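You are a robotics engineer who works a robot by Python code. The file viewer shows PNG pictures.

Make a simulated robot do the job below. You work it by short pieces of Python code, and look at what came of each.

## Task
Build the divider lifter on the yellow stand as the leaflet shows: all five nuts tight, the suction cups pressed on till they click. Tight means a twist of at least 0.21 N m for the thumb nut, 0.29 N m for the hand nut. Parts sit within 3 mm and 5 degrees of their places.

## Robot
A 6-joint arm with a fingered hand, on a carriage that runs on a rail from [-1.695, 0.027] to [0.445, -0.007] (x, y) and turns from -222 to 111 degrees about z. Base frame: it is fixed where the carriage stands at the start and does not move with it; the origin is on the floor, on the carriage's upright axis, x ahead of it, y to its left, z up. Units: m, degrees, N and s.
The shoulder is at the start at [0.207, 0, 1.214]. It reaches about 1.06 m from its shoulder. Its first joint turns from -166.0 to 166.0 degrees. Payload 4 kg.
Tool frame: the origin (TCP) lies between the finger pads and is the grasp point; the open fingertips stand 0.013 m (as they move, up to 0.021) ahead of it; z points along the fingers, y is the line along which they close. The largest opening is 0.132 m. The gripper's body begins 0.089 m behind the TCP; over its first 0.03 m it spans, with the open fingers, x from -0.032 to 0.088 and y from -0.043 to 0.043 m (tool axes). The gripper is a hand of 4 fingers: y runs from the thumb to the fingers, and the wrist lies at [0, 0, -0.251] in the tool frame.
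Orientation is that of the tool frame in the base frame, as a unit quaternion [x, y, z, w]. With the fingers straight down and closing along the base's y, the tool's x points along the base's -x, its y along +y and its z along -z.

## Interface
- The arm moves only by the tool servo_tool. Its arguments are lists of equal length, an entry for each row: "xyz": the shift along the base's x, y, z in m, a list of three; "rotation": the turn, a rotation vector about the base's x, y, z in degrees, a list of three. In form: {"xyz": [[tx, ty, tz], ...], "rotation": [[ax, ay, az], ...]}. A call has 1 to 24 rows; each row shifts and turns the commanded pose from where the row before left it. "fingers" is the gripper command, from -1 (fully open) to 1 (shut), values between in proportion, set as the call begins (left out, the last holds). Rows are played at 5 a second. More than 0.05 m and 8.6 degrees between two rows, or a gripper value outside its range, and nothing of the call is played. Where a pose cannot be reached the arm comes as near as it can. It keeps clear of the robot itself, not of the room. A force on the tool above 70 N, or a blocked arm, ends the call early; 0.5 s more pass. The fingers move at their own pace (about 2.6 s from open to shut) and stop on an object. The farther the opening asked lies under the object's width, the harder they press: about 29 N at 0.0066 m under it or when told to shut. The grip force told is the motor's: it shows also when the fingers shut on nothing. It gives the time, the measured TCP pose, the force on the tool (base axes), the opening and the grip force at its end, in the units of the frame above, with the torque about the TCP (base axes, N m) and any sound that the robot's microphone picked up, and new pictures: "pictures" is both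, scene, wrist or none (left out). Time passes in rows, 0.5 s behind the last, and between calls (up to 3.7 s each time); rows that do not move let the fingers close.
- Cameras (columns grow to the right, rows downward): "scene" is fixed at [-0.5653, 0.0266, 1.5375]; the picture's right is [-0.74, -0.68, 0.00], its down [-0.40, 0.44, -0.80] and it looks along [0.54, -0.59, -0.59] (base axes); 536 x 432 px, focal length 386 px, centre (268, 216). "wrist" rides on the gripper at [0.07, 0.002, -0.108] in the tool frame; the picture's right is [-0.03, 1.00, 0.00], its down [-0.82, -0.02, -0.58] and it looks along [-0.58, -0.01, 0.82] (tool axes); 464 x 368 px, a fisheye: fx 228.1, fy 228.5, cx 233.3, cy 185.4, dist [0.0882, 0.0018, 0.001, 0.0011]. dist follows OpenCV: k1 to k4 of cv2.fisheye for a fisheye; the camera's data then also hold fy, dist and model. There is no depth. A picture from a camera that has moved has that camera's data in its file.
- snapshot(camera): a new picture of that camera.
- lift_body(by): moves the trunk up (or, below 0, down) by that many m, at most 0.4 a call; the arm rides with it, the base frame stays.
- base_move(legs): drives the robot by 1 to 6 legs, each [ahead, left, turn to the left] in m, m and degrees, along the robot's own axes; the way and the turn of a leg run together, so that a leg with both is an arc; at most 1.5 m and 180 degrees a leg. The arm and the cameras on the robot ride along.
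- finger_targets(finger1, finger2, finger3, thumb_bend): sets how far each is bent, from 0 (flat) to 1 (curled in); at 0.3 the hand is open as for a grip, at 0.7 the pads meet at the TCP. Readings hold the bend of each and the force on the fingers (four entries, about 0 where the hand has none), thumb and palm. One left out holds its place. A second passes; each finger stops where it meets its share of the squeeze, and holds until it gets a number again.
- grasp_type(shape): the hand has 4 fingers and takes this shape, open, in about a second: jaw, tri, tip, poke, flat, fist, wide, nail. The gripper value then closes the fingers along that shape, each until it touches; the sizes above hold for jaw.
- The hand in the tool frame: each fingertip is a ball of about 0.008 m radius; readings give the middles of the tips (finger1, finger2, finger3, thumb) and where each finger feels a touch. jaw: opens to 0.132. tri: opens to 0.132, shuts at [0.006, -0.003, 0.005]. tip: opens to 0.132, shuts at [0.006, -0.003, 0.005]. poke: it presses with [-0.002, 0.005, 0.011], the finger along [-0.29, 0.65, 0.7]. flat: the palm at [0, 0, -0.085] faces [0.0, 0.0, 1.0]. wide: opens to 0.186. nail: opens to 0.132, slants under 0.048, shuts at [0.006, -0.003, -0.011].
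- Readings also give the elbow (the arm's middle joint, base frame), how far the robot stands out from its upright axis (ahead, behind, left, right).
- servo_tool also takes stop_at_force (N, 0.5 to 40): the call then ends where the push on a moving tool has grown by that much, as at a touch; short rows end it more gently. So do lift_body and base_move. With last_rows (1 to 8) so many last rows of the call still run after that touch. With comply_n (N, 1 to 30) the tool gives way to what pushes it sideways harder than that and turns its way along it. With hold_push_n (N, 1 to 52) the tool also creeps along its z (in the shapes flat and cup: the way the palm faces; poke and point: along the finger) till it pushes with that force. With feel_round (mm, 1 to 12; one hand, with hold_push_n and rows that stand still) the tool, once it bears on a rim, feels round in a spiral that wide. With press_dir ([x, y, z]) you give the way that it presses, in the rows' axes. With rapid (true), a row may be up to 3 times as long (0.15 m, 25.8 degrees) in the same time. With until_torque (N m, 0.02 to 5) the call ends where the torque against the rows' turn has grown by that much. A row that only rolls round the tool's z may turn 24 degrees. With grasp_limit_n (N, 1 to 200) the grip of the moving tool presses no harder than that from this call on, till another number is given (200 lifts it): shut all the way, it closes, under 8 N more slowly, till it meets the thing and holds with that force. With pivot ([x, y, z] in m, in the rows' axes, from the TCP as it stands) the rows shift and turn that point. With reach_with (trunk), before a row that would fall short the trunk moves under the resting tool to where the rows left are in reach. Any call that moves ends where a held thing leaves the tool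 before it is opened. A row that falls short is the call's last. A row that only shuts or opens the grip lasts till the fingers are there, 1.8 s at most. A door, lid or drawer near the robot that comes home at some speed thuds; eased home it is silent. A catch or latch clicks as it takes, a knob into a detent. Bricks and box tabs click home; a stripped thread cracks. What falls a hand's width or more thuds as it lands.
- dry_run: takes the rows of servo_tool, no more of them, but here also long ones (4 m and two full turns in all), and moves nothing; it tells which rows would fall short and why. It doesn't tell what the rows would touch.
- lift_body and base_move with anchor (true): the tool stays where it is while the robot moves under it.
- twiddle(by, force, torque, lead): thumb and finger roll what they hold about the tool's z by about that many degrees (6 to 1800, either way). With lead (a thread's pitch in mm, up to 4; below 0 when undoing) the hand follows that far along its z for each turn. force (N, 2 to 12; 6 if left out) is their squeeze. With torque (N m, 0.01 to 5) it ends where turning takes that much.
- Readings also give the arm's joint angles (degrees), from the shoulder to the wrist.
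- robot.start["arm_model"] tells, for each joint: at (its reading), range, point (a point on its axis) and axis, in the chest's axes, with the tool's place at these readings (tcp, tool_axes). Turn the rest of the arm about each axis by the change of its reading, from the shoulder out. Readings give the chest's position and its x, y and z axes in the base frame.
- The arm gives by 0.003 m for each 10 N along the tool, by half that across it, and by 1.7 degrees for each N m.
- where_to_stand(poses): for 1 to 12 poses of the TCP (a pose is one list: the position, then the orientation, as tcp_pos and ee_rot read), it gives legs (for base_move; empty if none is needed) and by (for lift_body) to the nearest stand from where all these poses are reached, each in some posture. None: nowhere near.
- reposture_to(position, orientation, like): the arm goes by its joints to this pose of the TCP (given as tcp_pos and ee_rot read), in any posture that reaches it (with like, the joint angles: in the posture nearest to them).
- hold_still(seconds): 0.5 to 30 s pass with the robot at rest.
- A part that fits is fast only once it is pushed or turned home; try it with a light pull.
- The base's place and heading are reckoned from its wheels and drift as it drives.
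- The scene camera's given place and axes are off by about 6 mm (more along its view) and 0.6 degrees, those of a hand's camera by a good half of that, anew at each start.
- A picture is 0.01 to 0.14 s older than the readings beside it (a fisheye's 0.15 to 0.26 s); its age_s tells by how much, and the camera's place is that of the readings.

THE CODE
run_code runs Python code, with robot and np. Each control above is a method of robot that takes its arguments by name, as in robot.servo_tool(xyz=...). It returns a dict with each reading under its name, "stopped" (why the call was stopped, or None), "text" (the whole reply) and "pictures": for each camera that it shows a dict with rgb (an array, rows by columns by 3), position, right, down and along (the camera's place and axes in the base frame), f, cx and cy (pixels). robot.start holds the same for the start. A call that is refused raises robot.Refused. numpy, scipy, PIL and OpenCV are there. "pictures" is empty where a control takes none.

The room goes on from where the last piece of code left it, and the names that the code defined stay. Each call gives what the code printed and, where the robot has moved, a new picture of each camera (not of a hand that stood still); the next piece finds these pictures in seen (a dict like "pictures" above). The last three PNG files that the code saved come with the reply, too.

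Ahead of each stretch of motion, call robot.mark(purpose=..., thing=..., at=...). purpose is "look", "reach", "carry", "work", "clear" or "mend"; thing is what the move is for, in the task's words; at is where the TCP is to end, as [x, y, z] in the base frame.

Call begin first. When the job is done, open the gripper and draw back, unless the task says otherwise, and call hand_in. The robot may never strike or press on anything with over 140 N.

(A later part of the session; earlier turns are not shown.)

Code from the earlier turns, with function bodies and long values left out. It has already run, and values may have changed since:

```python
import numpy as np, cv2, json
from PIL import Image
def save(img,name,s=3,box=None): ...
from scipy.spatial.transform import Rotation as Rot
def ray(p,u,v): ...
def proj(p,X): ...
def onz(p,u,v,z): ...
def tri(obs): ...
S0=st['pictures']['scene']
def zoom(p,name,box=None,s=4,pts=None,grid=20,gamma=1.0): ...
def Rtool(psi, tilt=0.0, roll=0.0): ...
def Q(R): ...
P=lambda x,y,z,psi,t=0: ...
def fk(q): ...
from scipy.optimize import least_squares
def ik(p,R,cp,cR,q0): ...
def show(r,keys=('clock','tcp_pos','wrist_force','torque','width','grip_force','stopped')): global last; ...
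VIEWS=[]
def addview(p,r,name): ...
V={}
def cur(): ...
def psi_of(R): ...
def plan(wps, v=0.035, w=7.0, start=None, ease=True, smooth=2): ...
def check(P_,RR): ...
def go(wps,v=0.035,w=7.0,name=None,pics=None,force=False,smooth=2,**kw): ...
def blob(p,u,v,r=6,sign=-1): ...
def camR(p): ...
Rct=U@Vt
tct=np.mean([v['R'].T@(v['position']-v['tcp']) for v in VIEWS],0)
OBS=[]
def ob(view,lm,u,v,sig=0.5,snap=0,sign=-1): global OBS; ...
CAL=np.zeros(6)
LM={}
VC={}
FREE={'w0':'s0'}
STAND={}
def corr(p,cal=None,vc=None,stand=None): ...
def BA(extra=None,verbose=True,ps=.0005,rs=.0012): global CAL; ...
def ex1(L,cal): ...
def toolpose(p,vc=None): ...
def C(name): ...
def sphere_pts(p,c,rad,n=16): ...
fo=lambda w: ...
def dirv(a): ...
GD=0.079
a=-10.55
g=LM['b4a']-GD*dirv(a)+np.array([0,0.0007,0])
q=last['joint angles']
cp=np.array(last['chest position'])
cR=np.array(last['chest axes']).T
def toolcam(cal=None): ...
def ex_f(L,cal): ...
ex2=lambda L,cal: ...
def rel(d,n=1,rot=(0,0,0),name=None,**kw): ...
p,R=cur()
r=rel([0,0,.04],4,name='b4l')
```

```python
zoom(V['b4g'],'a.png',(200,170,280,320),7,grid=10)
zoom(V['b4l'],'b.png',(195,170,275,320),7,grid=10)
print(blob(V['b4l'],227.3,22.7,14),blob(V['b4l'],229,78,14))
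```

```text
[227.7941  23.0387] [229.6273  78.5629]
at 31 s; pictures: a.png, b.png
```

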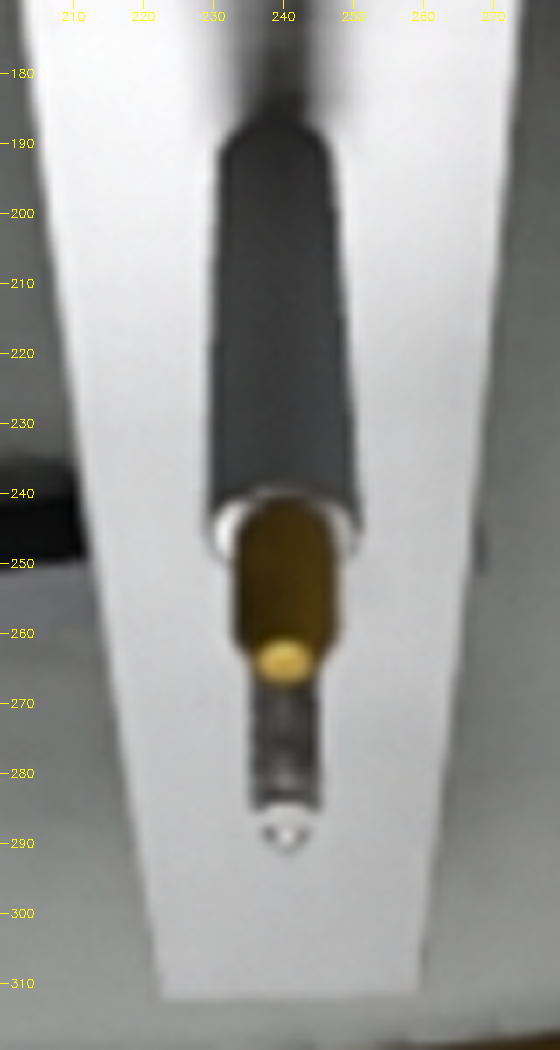

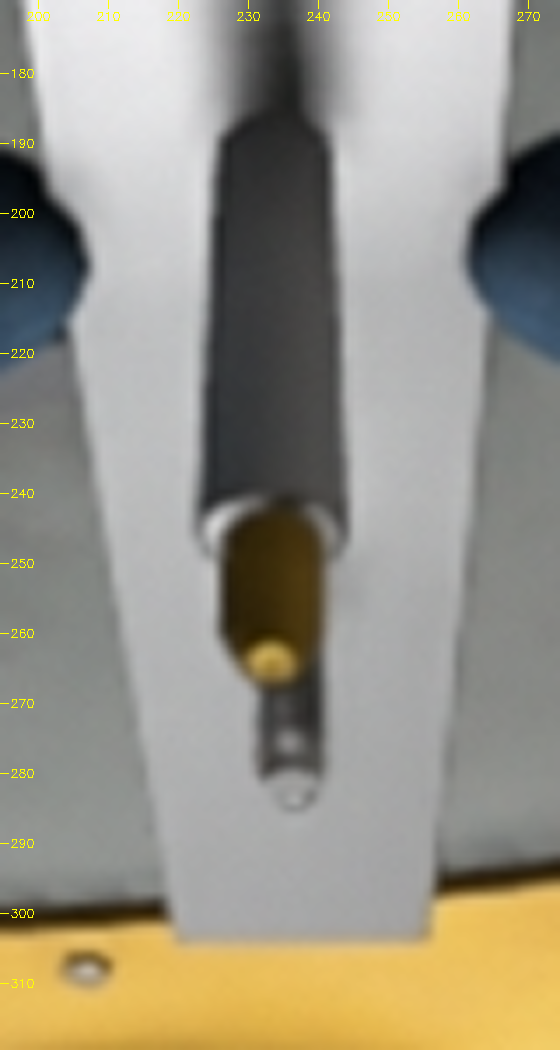

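```python
tc=toolcam()
zb=LM['b4a'][2]; p=C('b4g')
A_=onz(p,*blob(V['b4g'],234,21.3,14),zb);B_=onz(p,*blob(V['b4g'],235.5,76.5,14),zb);c1=onz(p,222.7,311.9,zb);c2=onz(p,259,311.4,zb)
ex=((c1+c2)/2-A_);Lb=np.linalg.norm(ex);ex/=Lb;print(Lb,np.linalg.norm(A_-B_),np.linalg.norm(c1-c2),LM['b4t']-A_,np.linalg.norm((LM['b4t']-A_)[:2]))
BM={'a':[0,0,0],'b':[-.0238,0,0],'c1':[-Lb,-.0195,0],'c2':[-Lb,.0195,0],'t':[-.0888,0,-.0484]}
def pnp(cam,M,obs,x0,sig=None):
    X=np.array([M[k] for k in obs],float);U=np.array([obs[k] for k in obs],float)
    f=lambda x:(proj(cam,x[:3]+Rot.from_rotvec(x[3:]).apply(X))-U).ravel()
    r=least_squares(f,x0,x_scale=.001); return r.x,r.fun
x,e=pnp(tc,BM,{'a':blob(V['b4g'],234,21.3,14),'b':blob(V['b4g'],235.5,76.5,14),'c1':(222.7,311.9),'c2':(259,311.4),'t':(240,264)},[.08,0,0,0,0,0]);print(x[:3],np.degrees(x[3:]),e)
x,e=pnp(tc,BM,{'a':(227.8,23.04),'b':(229.63,78.56),'c1':(219.5,303.8),'c2':(255.7,303.5),'t':(233.2,264)},[.08,0,0,0,0,0]);print(x[:3],np.degrees(x[3:]),e)
for xx in (.018,-.018): print(x[:3]+Rot.from_rotvec(x[3:]).apply([xx-x[0],0,0]))
# bar thickness from neighbour's side
zoom(V['b4g'],'a.png',(40,0,140,180),6,grid=10,gamma=.6)
```

```text
0.24835969030568028 0.023797017353740017 0.03890322218260279 [-0.0881  0.0164  0.0485] 0.08960350932916376
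[ 0.081   0.0028 -0.0029] [-0.3227  0.2897 -0.2966] [-0.0536 -0.3607  0.0529  0.472  -0.0569 -0.0203  0.0409  0.0665  0.0108 -0.1394]
[ 0.0804 -0.0001 -0.0051] [-0.1681  3.0549 -0.1795] [-0.0674 -0.3915  0.0859  0.4888  0.352   0.0717 -0.3627  0.0203 -0.0098 -0.1536]
[ 0.0181  0.0001 -0.0018]
[-0.0179  0.0002  0.0001]
at 31 s; pictures: a.png
```

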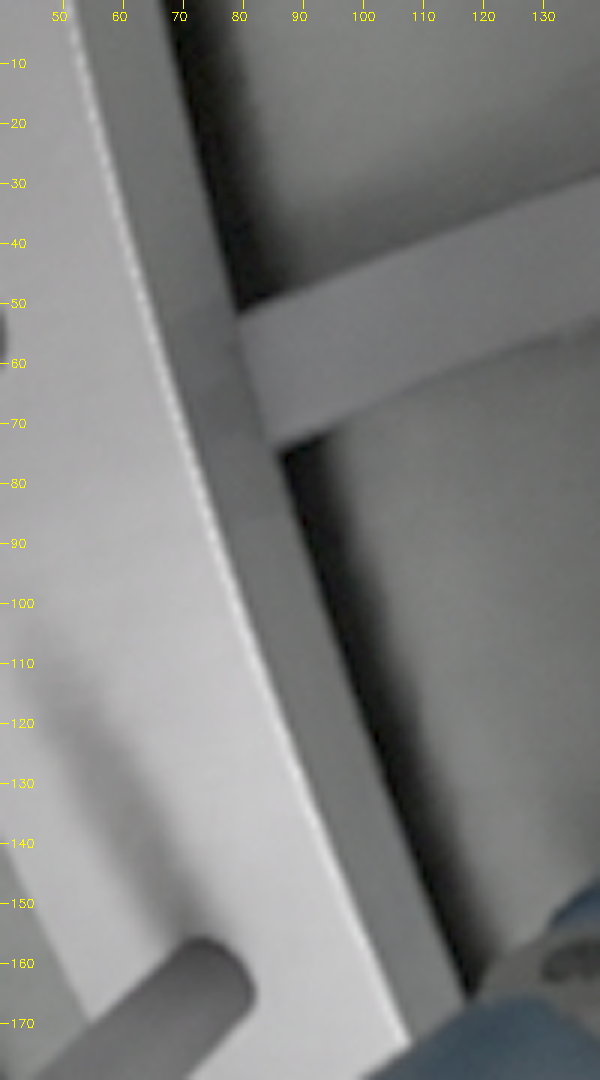

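```python
p=C('b4g'); zb=LM['b4a'][2]
e1=onz(p,56.8,20,zb);e2=onz(p,76,90,zb); d=(e2-e1)/np.linalg.norm(e2-e1); n=np.array([-d[1],d[0],0])
for uv in [(71,20),(76.3,40),(90.5,90),(104,130)]:
    o,dd=ray(p,*uv); t=((e1-o)@n)/(dd@n); print('bottom',(o+t*dd)[2]-zb)
def edgefind(v,u0,v0,dirx):
    # extreme column of the blue tip near (u0,v0)
    im=cv2.resize(v['rgb'][v0-20:v0+20,u0-20:u0+20],None,fx=8,fy=8,interpolation=cv2.INTER_CUBIC); return im
ims=[np.hstack([edgefind(V[n],*uv,0) for uv in uvs]) for n,uvs in [('w1',[(115,155),(351,152),(131,208),(339,204)]),('b4g',[(175,152),(290,152),(184,205),(284,205)]),('b4l',[(197,153),(267,153),(204,207),(264,207)])]]
im=np.vstack(ims); im=(255*(im/255.)**.6).astype(np.uint8).copy()
for k in range(0,im.shape[1],40): cv2.line(im,(k+4,0),(k+4,6),(255,255,0),1)
Image.fromarray(im).save('a.png')
```

```text
bottom -0.011575926257619162
bottom -0.01209503887025154
bottom -0.012660796303565314
bottom -0.013393894577367504
at 31 s; pictures: a.png
```

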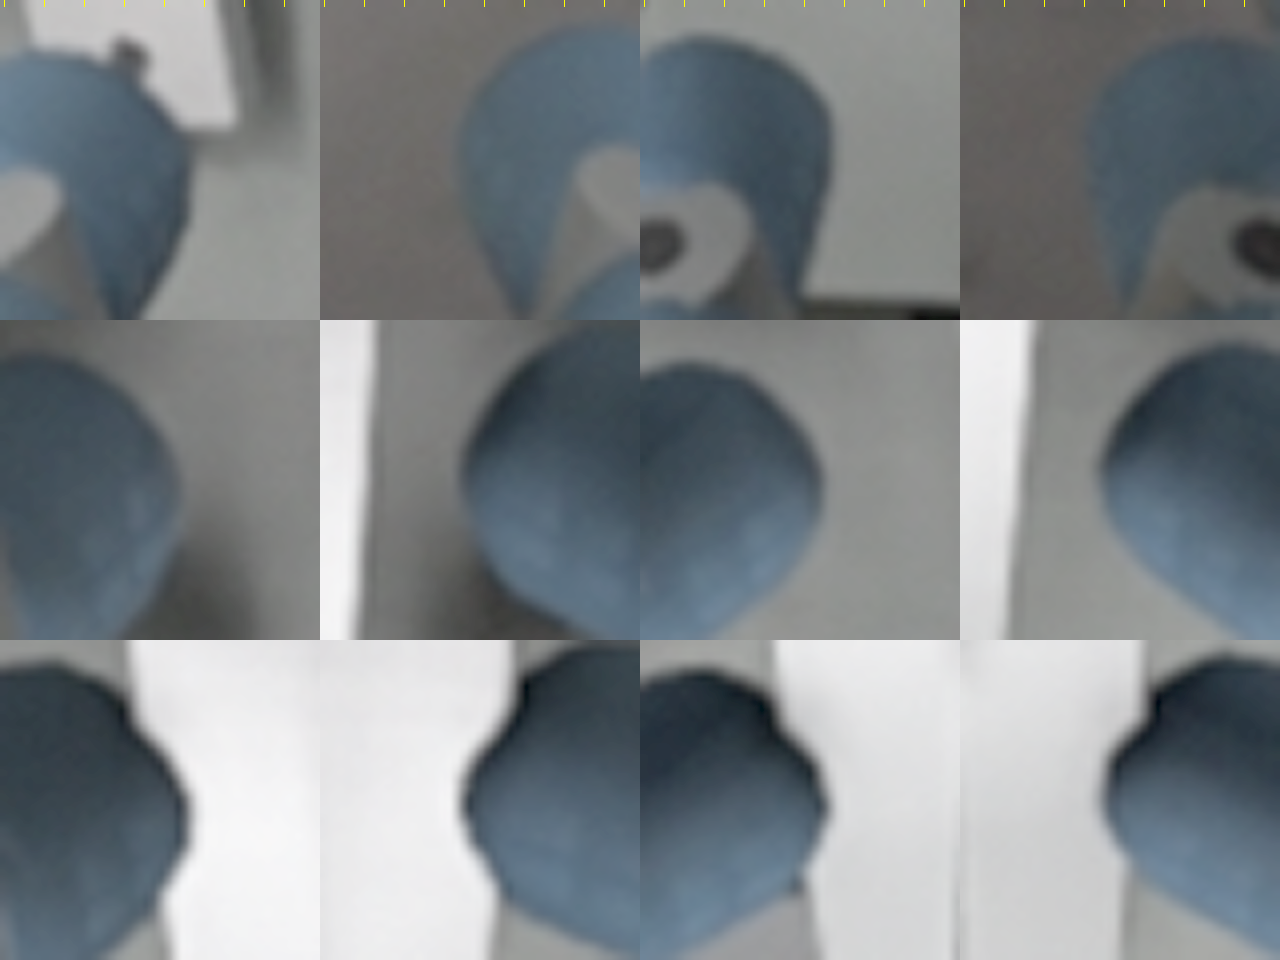

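```python
E=[((118.25,155.6),(.018,-.074,.005)),((348,152),(.018,.074,.005)),((134.6,205),(-.018,-.074,.005)),((334.5,202),(-.018,.074,.005)),
   ((177.1,153),(.018,-.0379,.005)),((287.1,151.5),(.018,.0379,.005)),((186.4,206),(-.018,-.0379,.005)),((281.1,203.5),(-.018,.0379,.005))]
for dz in (-.003,0,.003,.006,.009):
    c=CAL.copy(); c[2]=dz; p=toolcam(c); out=[];rows=[]
    for uv,X in E:
        o,d=ray(p,*uv); w=np.array(X)-o; out.append(np.linalg.norm(w-d*(w@d))*1e3); rows.append(proj(p,X)[1]-uv[1])
    print(dz,np.round(out,2),np.round(rows,1))
```

```text
-0.003 [5.18 5.93 7.31 7.55 6.71 7.55 8.61 8.61] [-4.4 -5.7 -7.1 -7.7 -4.9 -6.1 -8.4 -7.9]
0 [5.8  6.38 7.09 7.27 6.88 7.59 7.94 8.07] [-2.1 -3.5 -4.3 -5.  -2.5 -3.8 -5.6 -5. ]
0.003 [6.89 7.27 7.51 7.6  7.37 7.91 7.74 7.98] [ 0.3 -1.2 -1.5 -2.2 -0.1 -1.4 -2.6 -2.1]
0.006 [8.27 8.47 8.49 8.47 8.11 8.48 8.06 8.37] [2.8 1.2 1.4 0.7 2.4 1.1 0.4 0.9]
0.009 [9.8  9.86 9.85 9.75 9.04 9.25 8.82 9.18] [5.3 3.8 4.3 3.7 5.1 3.7 3.5 4.1]
at 31 s; pictures: none, as the robot has not moved
```

```python
def ex_f(L,cal):
    p=toolcam(cal); out=[]
    for uv,X in E:
        o,d=ray(p,*uv); w=np.array(X)-o; out+= [(np.linalg.norm(w-d*(w@d))-.008)/.0004,(proj(p,X)[1]-uv[1])/2.]
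    return np.array(out)
BA(ex2,False,ps=.0006); print(LM['b4a'],LM['leafBR'])
robot.mark(purpose='mend',thing='first arm',at=[0.5495,-0.822,0.823])
r=robot.servo_tool(xyz=[[0,0,-.012],[0,0,-.015],[0,0,-.009],[0,0,-.005]],rotation=[[0,0,0]]*4);show(r)
r=rel([0,0,0],1,fingers=fo(.048))
r=rel([0,0,0.823-r['tcp_pos'][2]],2)
r=rel([0,0,0],1,fingers=1); print(r['finger forces'],r['fingertips'])
robot.mark(purpose='carry',thing='first arm',at=[0.55,-0.82,0.87])
r=rel([0,0,.045],4,name='b4l')
print(r['fingertips'],r['finger forces'])
zoom(V['b4l'],'a.png',(150,0,320,320),4,grid=10)
```

```text
cal mm [2.5918 1.2346 4.7637] deg [0.2474 0.1042 0.0462] sd [0.5579 0.4193 0.465 ] [0.1198 0.179  0.1625] cost 8.924718560088195 stand {'s0': array([ 0.0004,  0.0017, -0.002 ])}
[ 0.6283 -0.8371  0.8232] [ 0.4102 -0.8826  0.8046]
{'clock': 31.6, 'tcp_pos': [0.5483, -0.8223, 0.8715], 'wrist_force': [0.2, -0.3, -0.5], 'torque': [0.0, -0.01, 0.01], 'width': 0.0112, 'grip_force': 29.0, 'stopped': 'stopped in row 2: the held thing left the tool; the commanded pose is now the measured one'} psi -10.55 z [ 0.002 -0.    -1.   ] q [-35.7, 44.6, 0.0, 82.5, 0.2, 52.8, 47.1]
   | joints allow a turn about the tool's z of: [120.0, -220.0]
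   | heard: thud
   | stopped in row 2: the held thing left the tool; the commanded pose is now the measured one
{'clock': 32.7, 'tcp_pos': [0.5483, -0.8225, 0.8715], 'wrist_force': [-0.2, 0.0, 0.1], 'torque': [0.03, 0.02, 0.0], 'width': 0.0467, 'grip_force': 0.2, 'stopped': None} psi -10.55 z [ 0.002 -0.    -1.   ] q [-35.7, 44.6, 0.0, 82.5, 0.2, 52.7, 47.1]
   | mean force: [0.02, -0.05, -0.04]
   | joints allow a turn about the tool's z of: [120.0, -220.0]
{'clock': 33.6, 'tcp_pos': [0.5487, -0.8216, 0.8363], 'wrist_force': [-2.9, 2.1, 31.8], 'torque': [1.02, -0.15, 0.08], 'width': 0.0488, 'grip_force': 0.1, 'stopped': None} psi -10.45 z [ 0.012  0.019 -1.   ] q [-35.2, 47.8, 0.0, 82.5, 1.6, 50.2, 45.6]
   | touch: [-, -, [-0.021, -0.0308, 0.0127], [0.0165, -0.0336, 0.0137]]
   | joints allow a turn about the tool's z of: [120.0, -220.0]
{'clock': 34.3, 'tcp_pos': [0.5502, -0.8215, 0.8367], 'wrist_force': [-2.5, 6.9, 33.9], 'torque': [1.1, -0.15, 0.06], 'width': 0.0411, 'grip_force': 0.1, 'stopped': None} psi -10.33 z [ 0.012  0.027 -1.   ] q [-35.2, 47.9, 0.0, 82.3, 2.0, 50.7, 45.3]
   | mean force: [-2.55, 3.98, 31.65]
   | touch: [-, -, [-0.0208, -0.0284, 0.0135], [0.0173, -0.032, 0.0132]]
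   | joints allow a turn about the tool's z of: [120.0, -220.0]
[0.0, 0.0, 14.9, 0.0, 17.7, 0.1] [[0.0175, 0.0251, 0.0052], [-0.0174, 0.0251, 0.0046], [-0.0178, -0.0297, 0.0043], [0.018, -0.0295, 0.0054]]
{'clock': 35.6, 'tcp_pos': [0.5494, -0.8226, 0.8667], 'wrist_force': [-0.4, 0.0, -0.3], 'torque': [0.03, 0.01, -0.02], 'width': 0.0098, 'grip_force': 0.1, 'stopped': None} psi -10.55 z [ 0.002 -0.002 -1.   ] q [-35.7, 44.9, 0.0, 82.5, 0.2, 52.5, 47.2]
   | joints allow a turn about the tool's z of: [120.0, -220.0]
[[0.0181, 0.0063, 0.006], [-0.0177, 0.005, 0.0057], [-0.0183, -0.0166, 0.0049], [0.0181, -0.0166, 0.0054]] [0.0, 0.0, 0.0, 0.1, 0.1, 0.1]
at 36 s; pictures: scene, wrist, a.png
```

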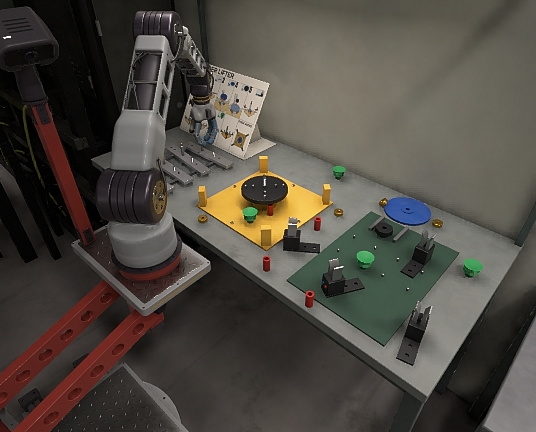

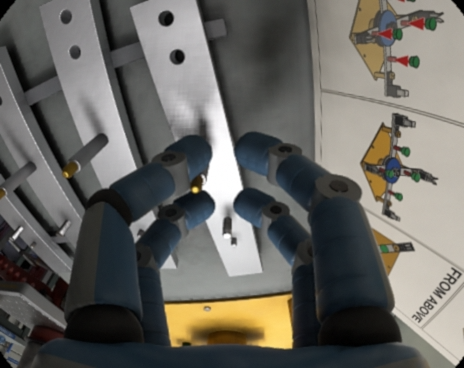

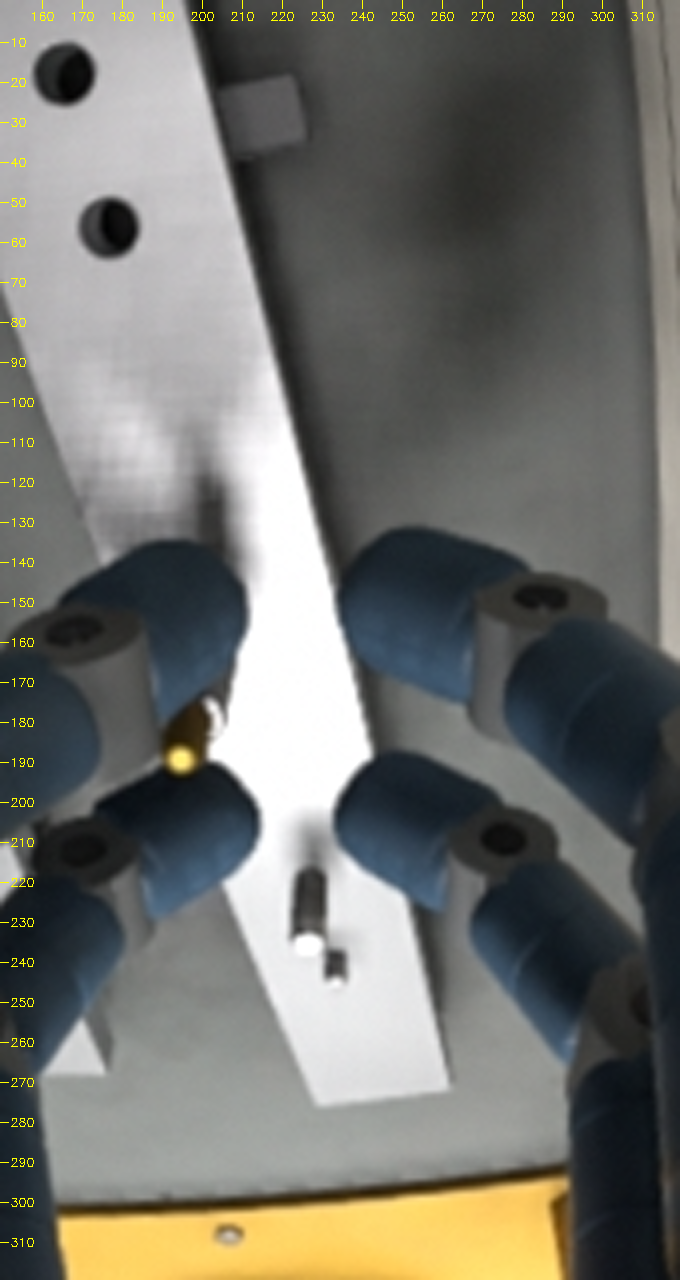

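```python
class Halt(Exception): pass
def ok(r):
    if r['stopped']: raise Halt(r['stopped'])
    return r
V['b4r']=V.pop('b4l'); V['b4r']['name']='b4r'
ob('b4r','b3a',*blob(V['b4r'],66,16.5,10),.3); ob('b4r','b3b',*blob(V['b4r'],74.5,51.5,10),.3)
BA(ex2,False,ps=.0006)
p=C('b4r'); zb=LM['b4a'][2]
A_=onz(p,*blob(V['b4r'],165.3,17.7,11),zb);B_=onz(p,*blob(V['b4r'],176.7,56,11),zb);c1=onz(p,228.5,275.5,zb);c2=onz(p,261.5,271.5,zb)
d=A_-(c1+c2)/2; print(A_,B_,np.linalg.norm(A_-B_),np.linalg.norm(d),np.degrees(np.arctan2(d[1],d[0])),np.degrees(np.arctan2(*(A_-B_)[1::-1])))
T_=onz(p,194.5,189,zb+.0485); t,R=cur(); print(T_,R.T@(T_-t))
p=C('b4h'); top=onz(p,210,212.5,zb-.012); o,dd=ray(p,210,206.7); print('rail',top,o+dd*(top[0]-o[0])/dd[0])
p=C('b4g'); top=onz(p,185,252,zb-.012); o,dd=ray(p,185,243.5); print('rail',top,o+dd*(top[0]-o[0])/dd[0])
zoom(V['b4g'],'a.png',(150,225,230,275),10,grid=10,gamma=.5)
```

```text
cal mm [2.5666 1.2746 4.7421] deg [0.2481 0.1212 0.0717] sd [0.5545 0.4171 0.4631] [0.1197 0.1766 0.16  ] cost 9.45516292213752 stand {'s0': array([ 0.0004,  0.0017, -0.002 ])}
[ 0.6451 -0.8024  0.8231] [ 0.6211 -0.8025  0.8231] 0.023934137768096168 0.24794300988560242 0.1613012842950227 0.27538717056563394
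[ 0.5557 -0.8023  0.8716] [ 0.0024 -0.0211 -0.005 ]
rail [ 0.4806 -0.7609  0.8111] [ 0.4806 -0.76    0.8001]
rail [ 0.4802 -0.7632  0.8111] [ 0.4802 -0.7616  0.8015]
at 36 s; pictures: a.png
```

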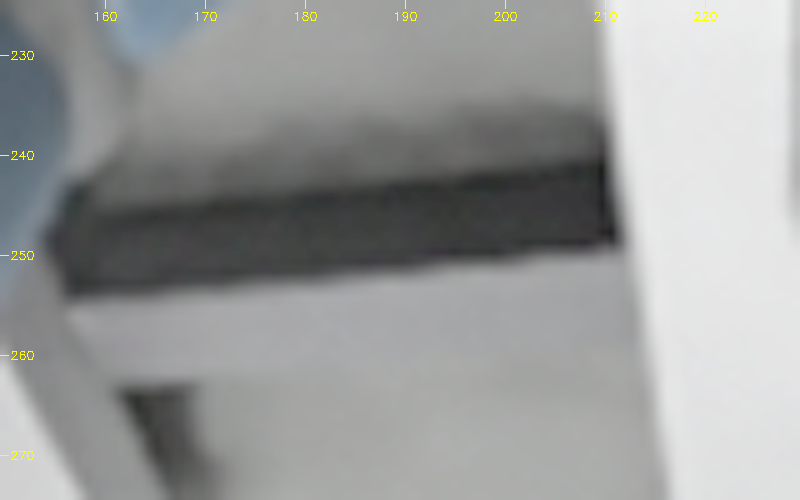

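```python
def cur():
    return np.array(last['tcp_pos']),Rot.from_quat(last['ee_rot']).as_matrix()
GD=0.106; ZG=0.8195
g=A_-GD*dirv(.16); g[2]=ZG
robot.mark(purpose='mend',thing='first arm',at=g.tolist())
p0,R0=cur()
ok(go([(p0+[0,0.002,.004],R0),(np.r_[g[:2],.866],Rtool(.16)),(np.r_[g[:2],.85],None),(g,None)],v=.008,w=3,name='b4g2',fingers=fo(.054)))
print(last['finger forces'])
zoom(V['b4g2'],'a.png',(110,0,360,320),3.5)
```

```text
{'clock': 38.5, 'tcp_pos': [0.5409, -0.8022, 0.8186], 'wrist_force': [0.3, 0.9, 0.1], 'torque': [0.0, 0.0, 0.01], 'width': 0.0535, 'grip_force': 0.1, 'stopped': None} psi 0.11 z [ 0.002 -0.002 -1.   ] q [-36.1, 46.2, 0.0, 89.0, 0.2, 44.6, 36.9]
   | joints allow a turn about the tool's z of: [130.0, -210.0]
   err mm [ 1.8  0.5 -0.9]
[0.0, 0.0, 0.1, 0.1, 0.0, 0.0]
at 39 s; pictures: scene, wrist, a.png
```

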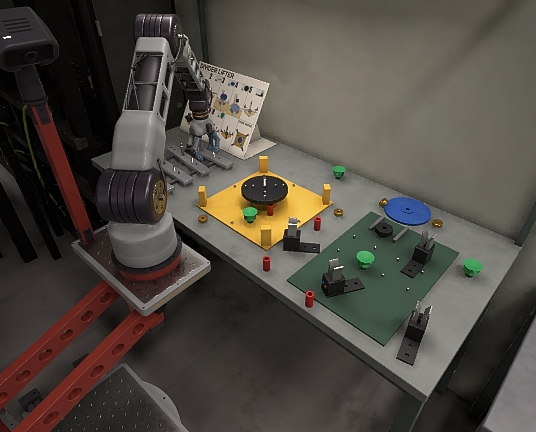

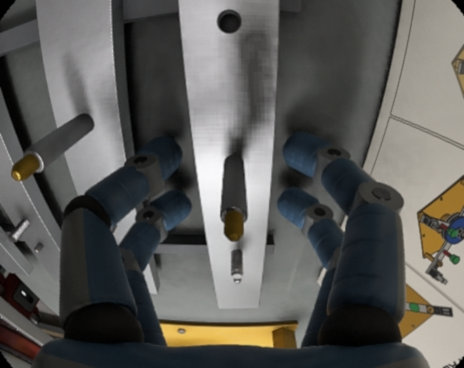

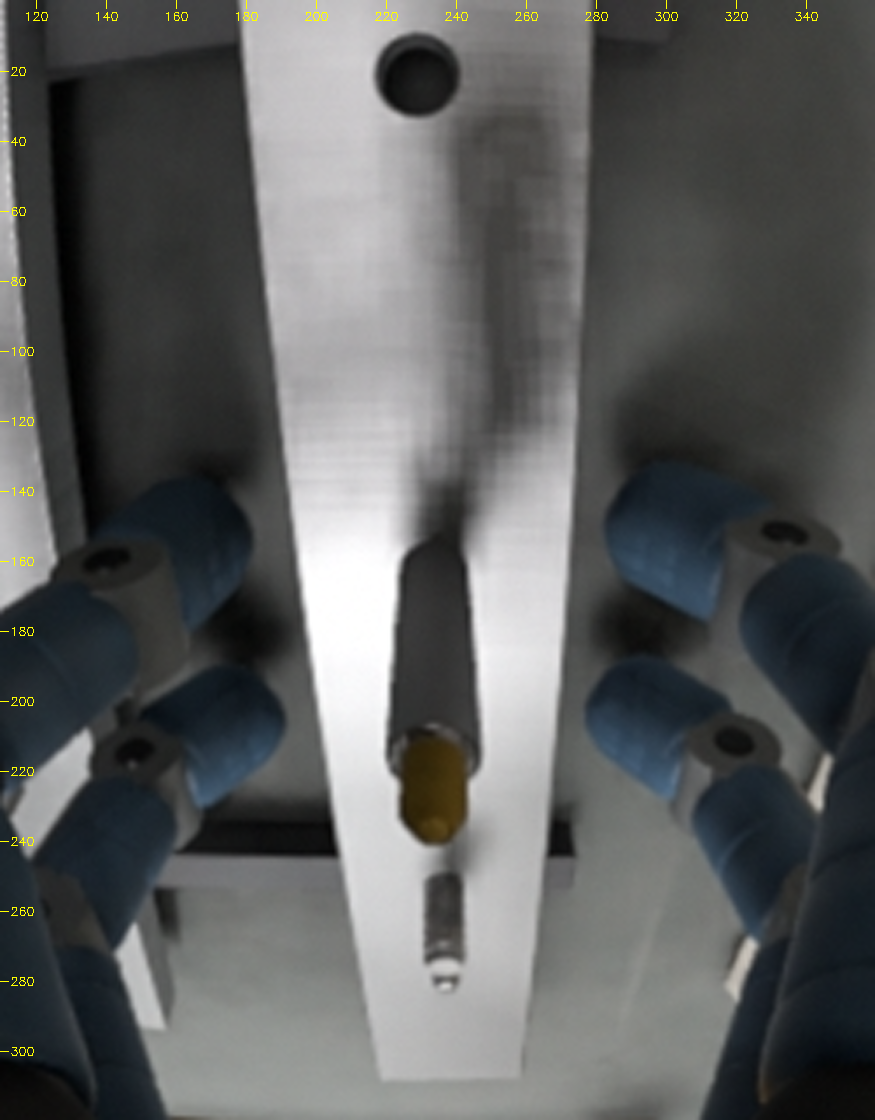

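```python
ok(rel([0,0,0],1,fingers=1)); print(last['finger forces'],last['fingertips'])
robot.mark(purpose='carry',thing='first arm',at=[0.54,-0.802,0.84])
ok(rel([0,0,.02],3,name='b4l')); print(last['finger forces'],last['fingertips'])
zoom(V['b4l'],'a.png',(150,0,320,320),4,grid=10)
```

```text
{'clock': 39.8, 'tcp_pos': [0.5407, -0.8023, 0.8185], 'wrist_force': [0.8, -0.7, 0.2], 'torque': [0.05, -0.03, -0.02], 'width': 0.0352, 'grip_force': 28.4, 'stopped': None} psi 0.11 z [ 0.002 -0.002 -1.   ] q [-36.1, 46.2, 0.0, 88.9, 0.2, 44.7, 36.8]
   | mean force: [0.08, -0.5, -0.1]
   | touch: [[0.0185, 0.0197, 0.0039], [-0.0183, 0.0194, 0.0056], [-0.0182, -0.0199, 0.0045], [0.0177, -0.02, 0.0055]]
   | joints allow a turn about the tool's z of: [130.0, -210.0]
[23.4, 23.3, 22.1, 0.0, 23.8, 0.0] [[0.018, 0.0237, 0.0031], [-0.019, 0.0246, 0.0054], [-0.0175, -0.0254, 0.0053], [0.0184, -0.0245, 0.0047]]
{'clock': 40.9, 'tcp_pos': [0.5398, -0.8018, 0.8406], 'wrist_force': [-1.2, 0.0, -3.5], 'torque': [-0.02, -0.06, 0.02], 'width': 0.0349, 'grip_force': 28.7, 'stopped': None} psi 0.11 z [ 0.002  0.006 -1.   ] q [-36.1, 44.4, 0.0, 88.4, 0.3, 47.3, 36.7]
   | touch: [[0.0184, 0.0199, 0.0029], [-0.018, 0.0204, 0.0056], [-0.0183, -0.02, 0.0044], [0.0185, -0.0195, 0.0052]]
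   | joints allow a turn about the tool's z of: [130.0, -210.0]
[26.1, 25.9, 25.1, 0.0, 27.1, 0.1] [[0.018, 0.0237, 0.0031], [-0.019, 0.0246, 0.0054], [-0.0175, -0.0254, 0.0053], [0.0184, -0.0245, 0.0047]]
at 41 s; pictures: scene, wrist, a.png
```

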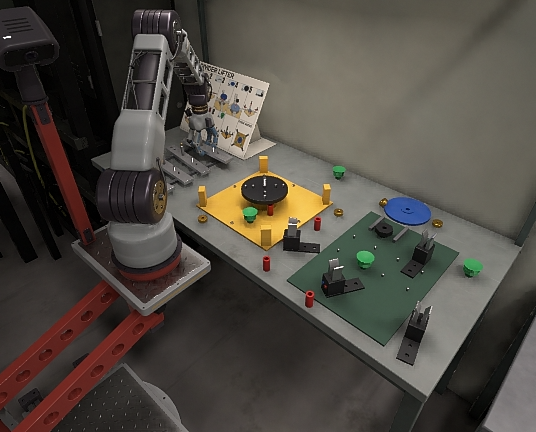

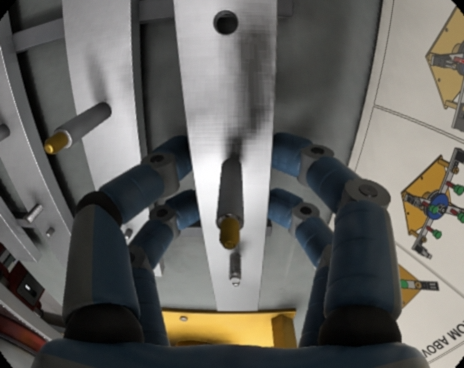

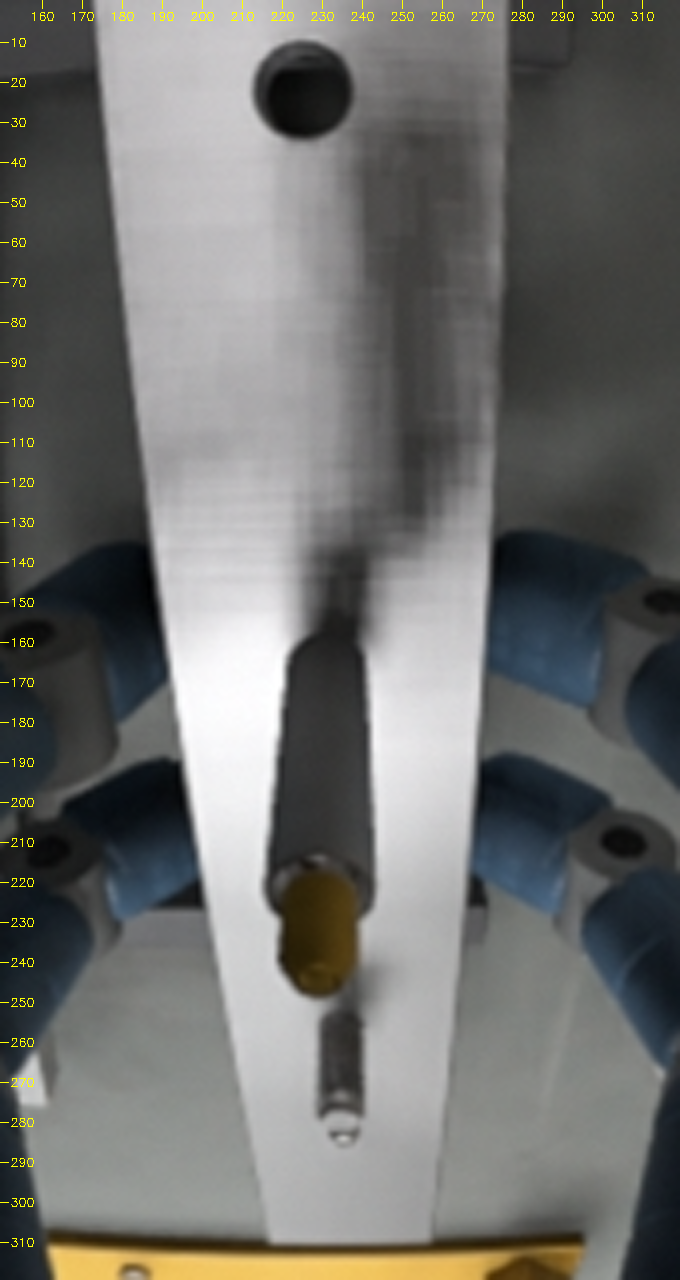

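```python
tc=toolcam()
x,e=pnp(tc,BM,{'b':blob(V['b4g2'],229,21,15),'c1':(218.3,308),'c2':(258.7,307.7),'t':(234.7,236.5)},[.1,0,0,0,0,0]);print(x[:3],np.degrees(x[3:]),e)
x,e=pnp(tc,BM,{'b':blob(V['b4l'],225,21.7,15),'c1':(216.8,310),'c2':(257.2,310),'t':(229,244)},[.1,0,0,0,0,0]);print(x[:3],np.degrees(x[3:]),e)
for xx in (.018,-.018): print(x[:3]+Rot.from_rotvec(x[3:]).apply([xx-x[0],0,0]))
zoom(V['b4h'],'a.png',(140,270,300,350),7,grid=10,gamma=.7)
zoom(S0,'b.png',(235,168,295,208),18,grid=5,gamma=.7)
```

```text
[ 0.1044  0.0008 -0.0037] [ 0.3253  0.082  -0.2106] [ 0.0531 -0.0187  0.2759  0.2376 -0.2535 -0.2073 -0.0567 -0.0001]
[ 0.1037 -0.0005 -0.0066] [-0.2571  0.2878 -0.1691] [ 0.0334 -0.0131  0.2041  0.1563 -0.1893 -0.1347 -0.0361  0.0001]
[ 0.018  -0.0003 -0.0062]
[-0.018  -0.0002 -0.006 ]
at 41 s; pictures: a.png, b.png
```

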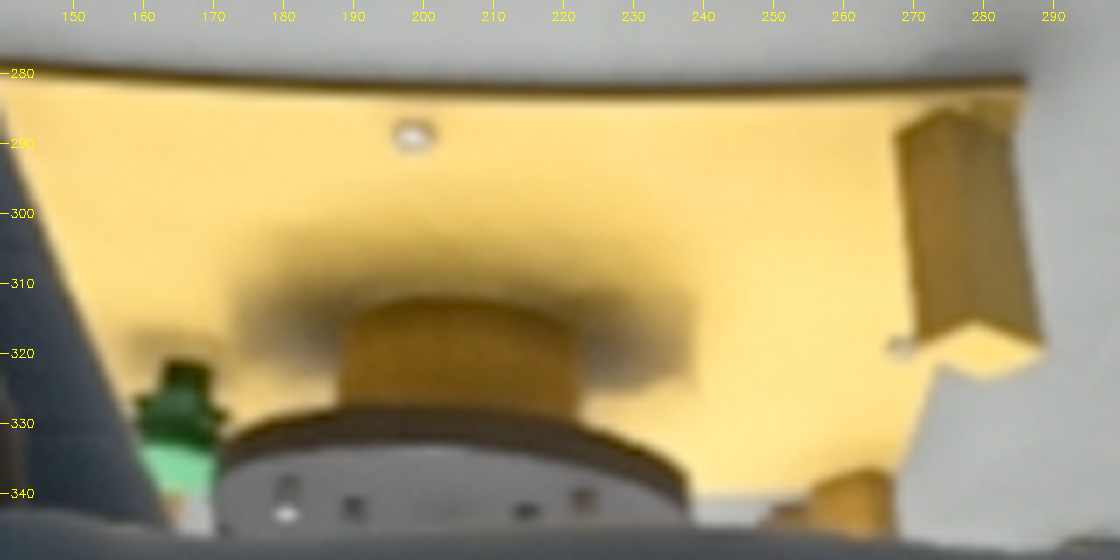

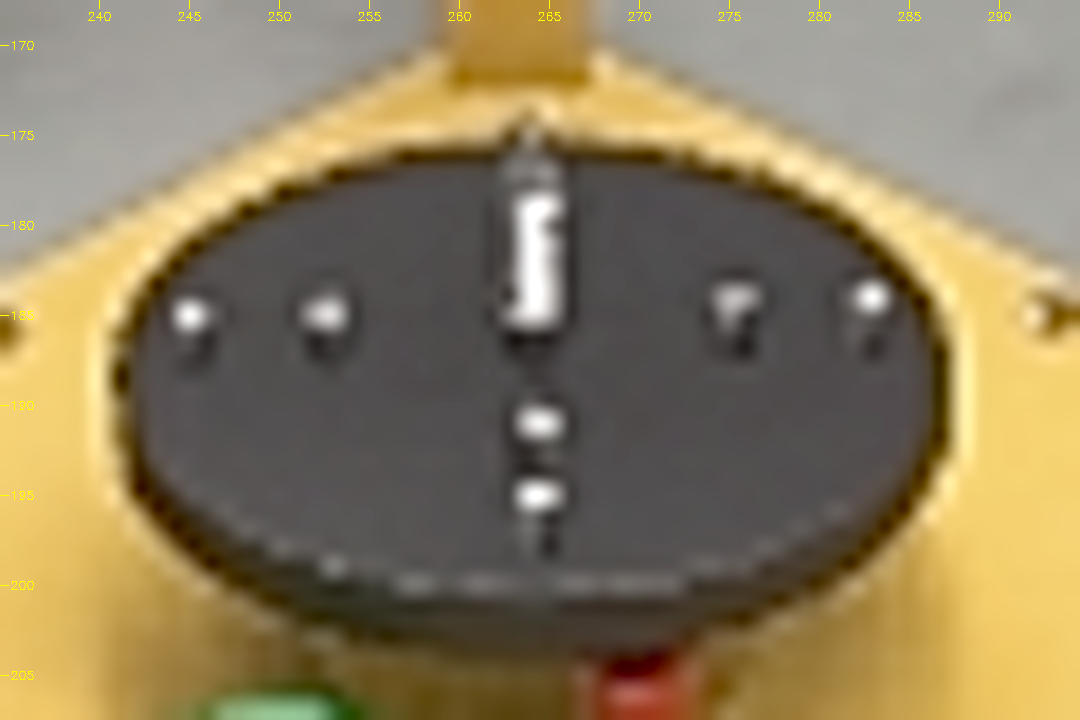

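```python
def corr(p,cal=None,vc=None,stand=None):
    cal=CAL if cal is None else cal
    R=camR(p); q=dict(p); pos=np.array(p['position'],float)
    if p.get('model')=='fisheye':
        pos=pos+R@Rct.T@cal[:3]; R=R@Rct.T@Rot.from_rotvec(cal[3:]).as_matrix()@Rct
    if vc is not None:
        pos=pos+vc[:3]; R=Rot.from_rotvec(vc[3:]).as_matrix()@R
    if stand is not None:
        Z=Rot.from_euler('z',stand[2]).as_matrix(); pos=Z@pos+[stand[0],stand[1],0]; R=Z@R
    q.update(position=pos,right=R[:,0],down=R[:,1],along=R[:,2]); return q
def addview(p,r,name):
    v=dict(p); v['tcp']=np.array(r['tcp_pos']); v['R']=Rot.from_quat(r['ee_rot']).as_matrix(); v['name']=name
    if v.get('model')=='fisheye':   # average the two noisy position readings
        v['position']=.5*(np.array(p['position'])+v['tcp']+camR(p)@Rct.T@tct)
    VIEWS.append(v); return v
def BA(extra=None,verbose=True,ps=.0006,rs=.0012,only=None):
    global CAL
    cnt={}
    for o in OBS: cnt[o[1]]=cnt.get(o[1],0)+1
    lms=sorted(l for l in cnt if cnt[l]>1); vs=sorted({o[0] for o in OBS}); ss=sorted(set(FREE.values()))
    for l in lms:
        if l not in LM: LM[l]=tri([(C(o[0]),o[2],o[3]) for o in OBS if o[1]==l])[0]
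    x0=np.r_[CAL,np.concatenate([LM[l] for l in lms]),np.concatenate([VC.get(v,np.zeros(6)) for v in vs]),np.concatenate([STAND.get(s,np.zeros(3)) for s in ss])]
    by={v:[o for o in OBS if o[0]==v and o[1] in lms] for v in vs}
    def un(x):
        n=6+3*len(lms); m=n+6*len(vs)
        return x[:6],dict(zip(lms,x[6:n].reshape(-1,3))),dict(zip(vs,x[n:m].reshape(-1,6))),dict(zip(ss,x[m:].reshape(-1,3)))
    def f(x,det=False):
        cal,L,vc,sd=un(x); res=[cal[:3]/.003,cal[3:]/.005]; D={}
        for v in vs:
            sc=V[v].get('model')!='fisheye'
            res+=[vc[v][:3]/(.008 if sc else ps),vc[v][3:]/(.01 if sc else rs)]
            if not by[v]: continue
            p=corr(V[v],cal,vc[v],sd.get(FREE.get(v)))
            e=proj(p,np.array([L[o[1]] for o in by[v]]))-np.array([o[2:4] for o in by[v]])
            if det: D[v]={o[1]:np.round(k,1).tolist() for o,k in zip(by[v],e) if verbose is True or np.abs(k).max()>verbose}
            res.append((e/np.array([o[4] for o in by[v]])[:,None]).ravel())
        for s in ss: res.append(sd[s]/[.02,.02,.03])
        if extra: res.append(np.array(extra(L,cal)))
        return D if det else np.concatenate(res)
    r=least_squares(f,x0,x_scale=.001,loss='soft_l1',f_scale=2.5,max_nfev=12)
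    cal,L,vc,sd=un(r.x); CAL=cal.copy(); LM.update(L); VC.update(vc); STAND.update(sd)
    Cv=np.linalg.inv(r.jac.T@r.jac); sg=np.sqrt(np.diag(Cv))
    print('cal mm',CAL[:3]*1e3,'deg',np.degrees(CAL[3:]),'sd',sg[:3]*1e3,np.degrees(sg[3:6]),'cost',r.cost,'stand',sd)
    if verbose:
        for v,d in f(r.x,True).items(): print(v,np.round(vc[v][:3]*1e3,1),np.round(np.degrees(vc[v][3:]),2),d)
    for i,l in enumerate(lms):
        if only and l.startswith(only): print(l,L[l],np.round(sg[6+3*i:9+3*i]*1e3,1))
V['S']=dict(S0); FREE['S']='s0'
for l,u,v in [('b1a',127.3,164.8),('b1b',130.8,166.8),('b2a',152,154.8),('b2b',154.8,157.1),('b3a',170.8,146.9),('b3b',173.8,148.8),('b4a',196.6,141.9),('b1t',138.7,160.7),('b4t',206.5,139),('b2t',161.5,152),('leafBR',244.3,159.5),('tabc',90.5,159)]: ob('S',l,u,v,.5)
ob('S','scrE',233.8,185.7,.5); ob('b4h','scrE',198.5,289,.5); ob('b4g','scrE',206.5,332,.7); ob('b4r','scrE',206.5,308,.5)
ob('S','scrS',292.5,185,.5); ob('b4h','scrS',268.2,319.2,.5)
ob('S','postSE',262.8,156.8,.5); ob('b4h','postSE',279.5,319.5,.5)
ob('S','pNEb',245,185,.6); ob('b4h','pNEb',180.3,342.7,.6)
ob('S','pSEb',263.9,174.8,.7); ob('b4h','pSEb',223,342.5,1)
BA(ex2,.6,only=('s','p','leaf','tab'))
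p=C('S'); zp=LM['pNEb'][2]
for uv in [(245,185),(252.6,184.9),(275.3,184.2),(282.9,184),(264.4,191),(264.3,195)]: print(onz(p,*uv,zp))
```

```text
cal mm [2.6219 1.265  4.7522] deg [0.2626 0.1092 0.0493] sd [0.5314 0.4044 0.4566] [0.1165 0.1648 0.1518] cost 16.434708523649533 stand {'s0': array([ 0.0009,  0.0023, -0.0029])}
S [-1.7  3.4 -3.3] [ 0.6   0.24 -0.03] {'leafBR': [-0.7, 0.2]}
b4g [ 0.1  0.8 -0.3] [ 0.02 -0.01 -0.04] {'b4t': [-0.2, -0.9]}
b4h [-0.3 -0.5 -0. ] [-0.04  0.03  0.07] {'b4t': [-0.3, 0.8], 'leafBR': [1.1, 0.0]}
b4r [ 0.4 -0.  -0.1] [-0.   -0.03 -0.01] {}
w0 [ 0.  -0.   0.2] [-0.02  0.    0.  ] {'leafBR': [-0.1, -1.1]}
w1 [-0.2 -0.2  0.2] [-0.03  0.01 -0.03] {}
leafBR [ 0.4065 -0.8853  0.8018] [1.9 1.7 1.9]
pNEb [ 0.1856 -0.6783  0.8778] [3.3 1.9 1.7]
pSEb [ 0.1864 -0.7649  0.8748] [3.6 2.2 2.1]
postSE [ 0.2836 -0.8643  0.867 ] [2.6 1.2 1.5]
scrE [ 0.2895 -0.7231  0.8092] [2.3 1.2 1.4]
scrS [ 0.1422 -0.864   0.8078] [2.9 1.7 1.8]
tabc [ 0.8678 -0.4904  0.7971] [4.2 1.4 4. ]
[ 0.1854 -0.6772  0.8778]
[ 0.168  -0.6937  0.8778]
[ 0.1174 -0.7449  0.8778]
[ 0.1003 -0.7619  0.8778]
[ 0.1165 -0.6931  0.8778]
[ 0.1017 -0.6767  0.8778]
at 41 s; pictures: none, as the robot has not moved
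```

```python
robot.mark(purpose='carry',thing='first arm',at=[0.2416,-0.818,0.873])
p0,R0=cur()
ok(go([(p0+[-.005,0,.06],R0),([.44,-.79,.935],Rtool(22)),([.222,-.773,.93],Rtool(90))],v=.03,w=6,name='h1'))
print(last['finger forces'])
zoom(V['h1'],'a.png',(0,0,300,200),4)
zoom(V['h1'],'b.png',(150,0,320,320),4,grid=10)
```

```text
{'clock': 45.2, 'tcp_pos': [0.2196, -0.7741, 0.9303], 'wrist_force': [-0.4, 0.2, -4.0], 'torque': [0.04, -0.02, 0.0], 'width': 0.0355, 'grip_force': 29.1, 'stopped': None} psi 89.84 z [-0.001  0.004 -1.   ] q [-6.2, 20.9, 0.0, 115.2, -0.1, 44.1, -82.5]
   | touch: [[0.0176, 0.0201, 0.0038], [-0.0181, 0.0202, 0.0049], [-0.018, -0.0201, 0.005], [0.018, -0.0203, 0.0037]]
   | joints allow a turn about the tool's z of: [250.0, -90.0]
   err mm [-2.4 -1.1  0.3]
[28.0, 27.2, 25.7, 0.0, 29.6, 0.0]
at 45 s; pictures: scene, wrist, a.png, b.png
```

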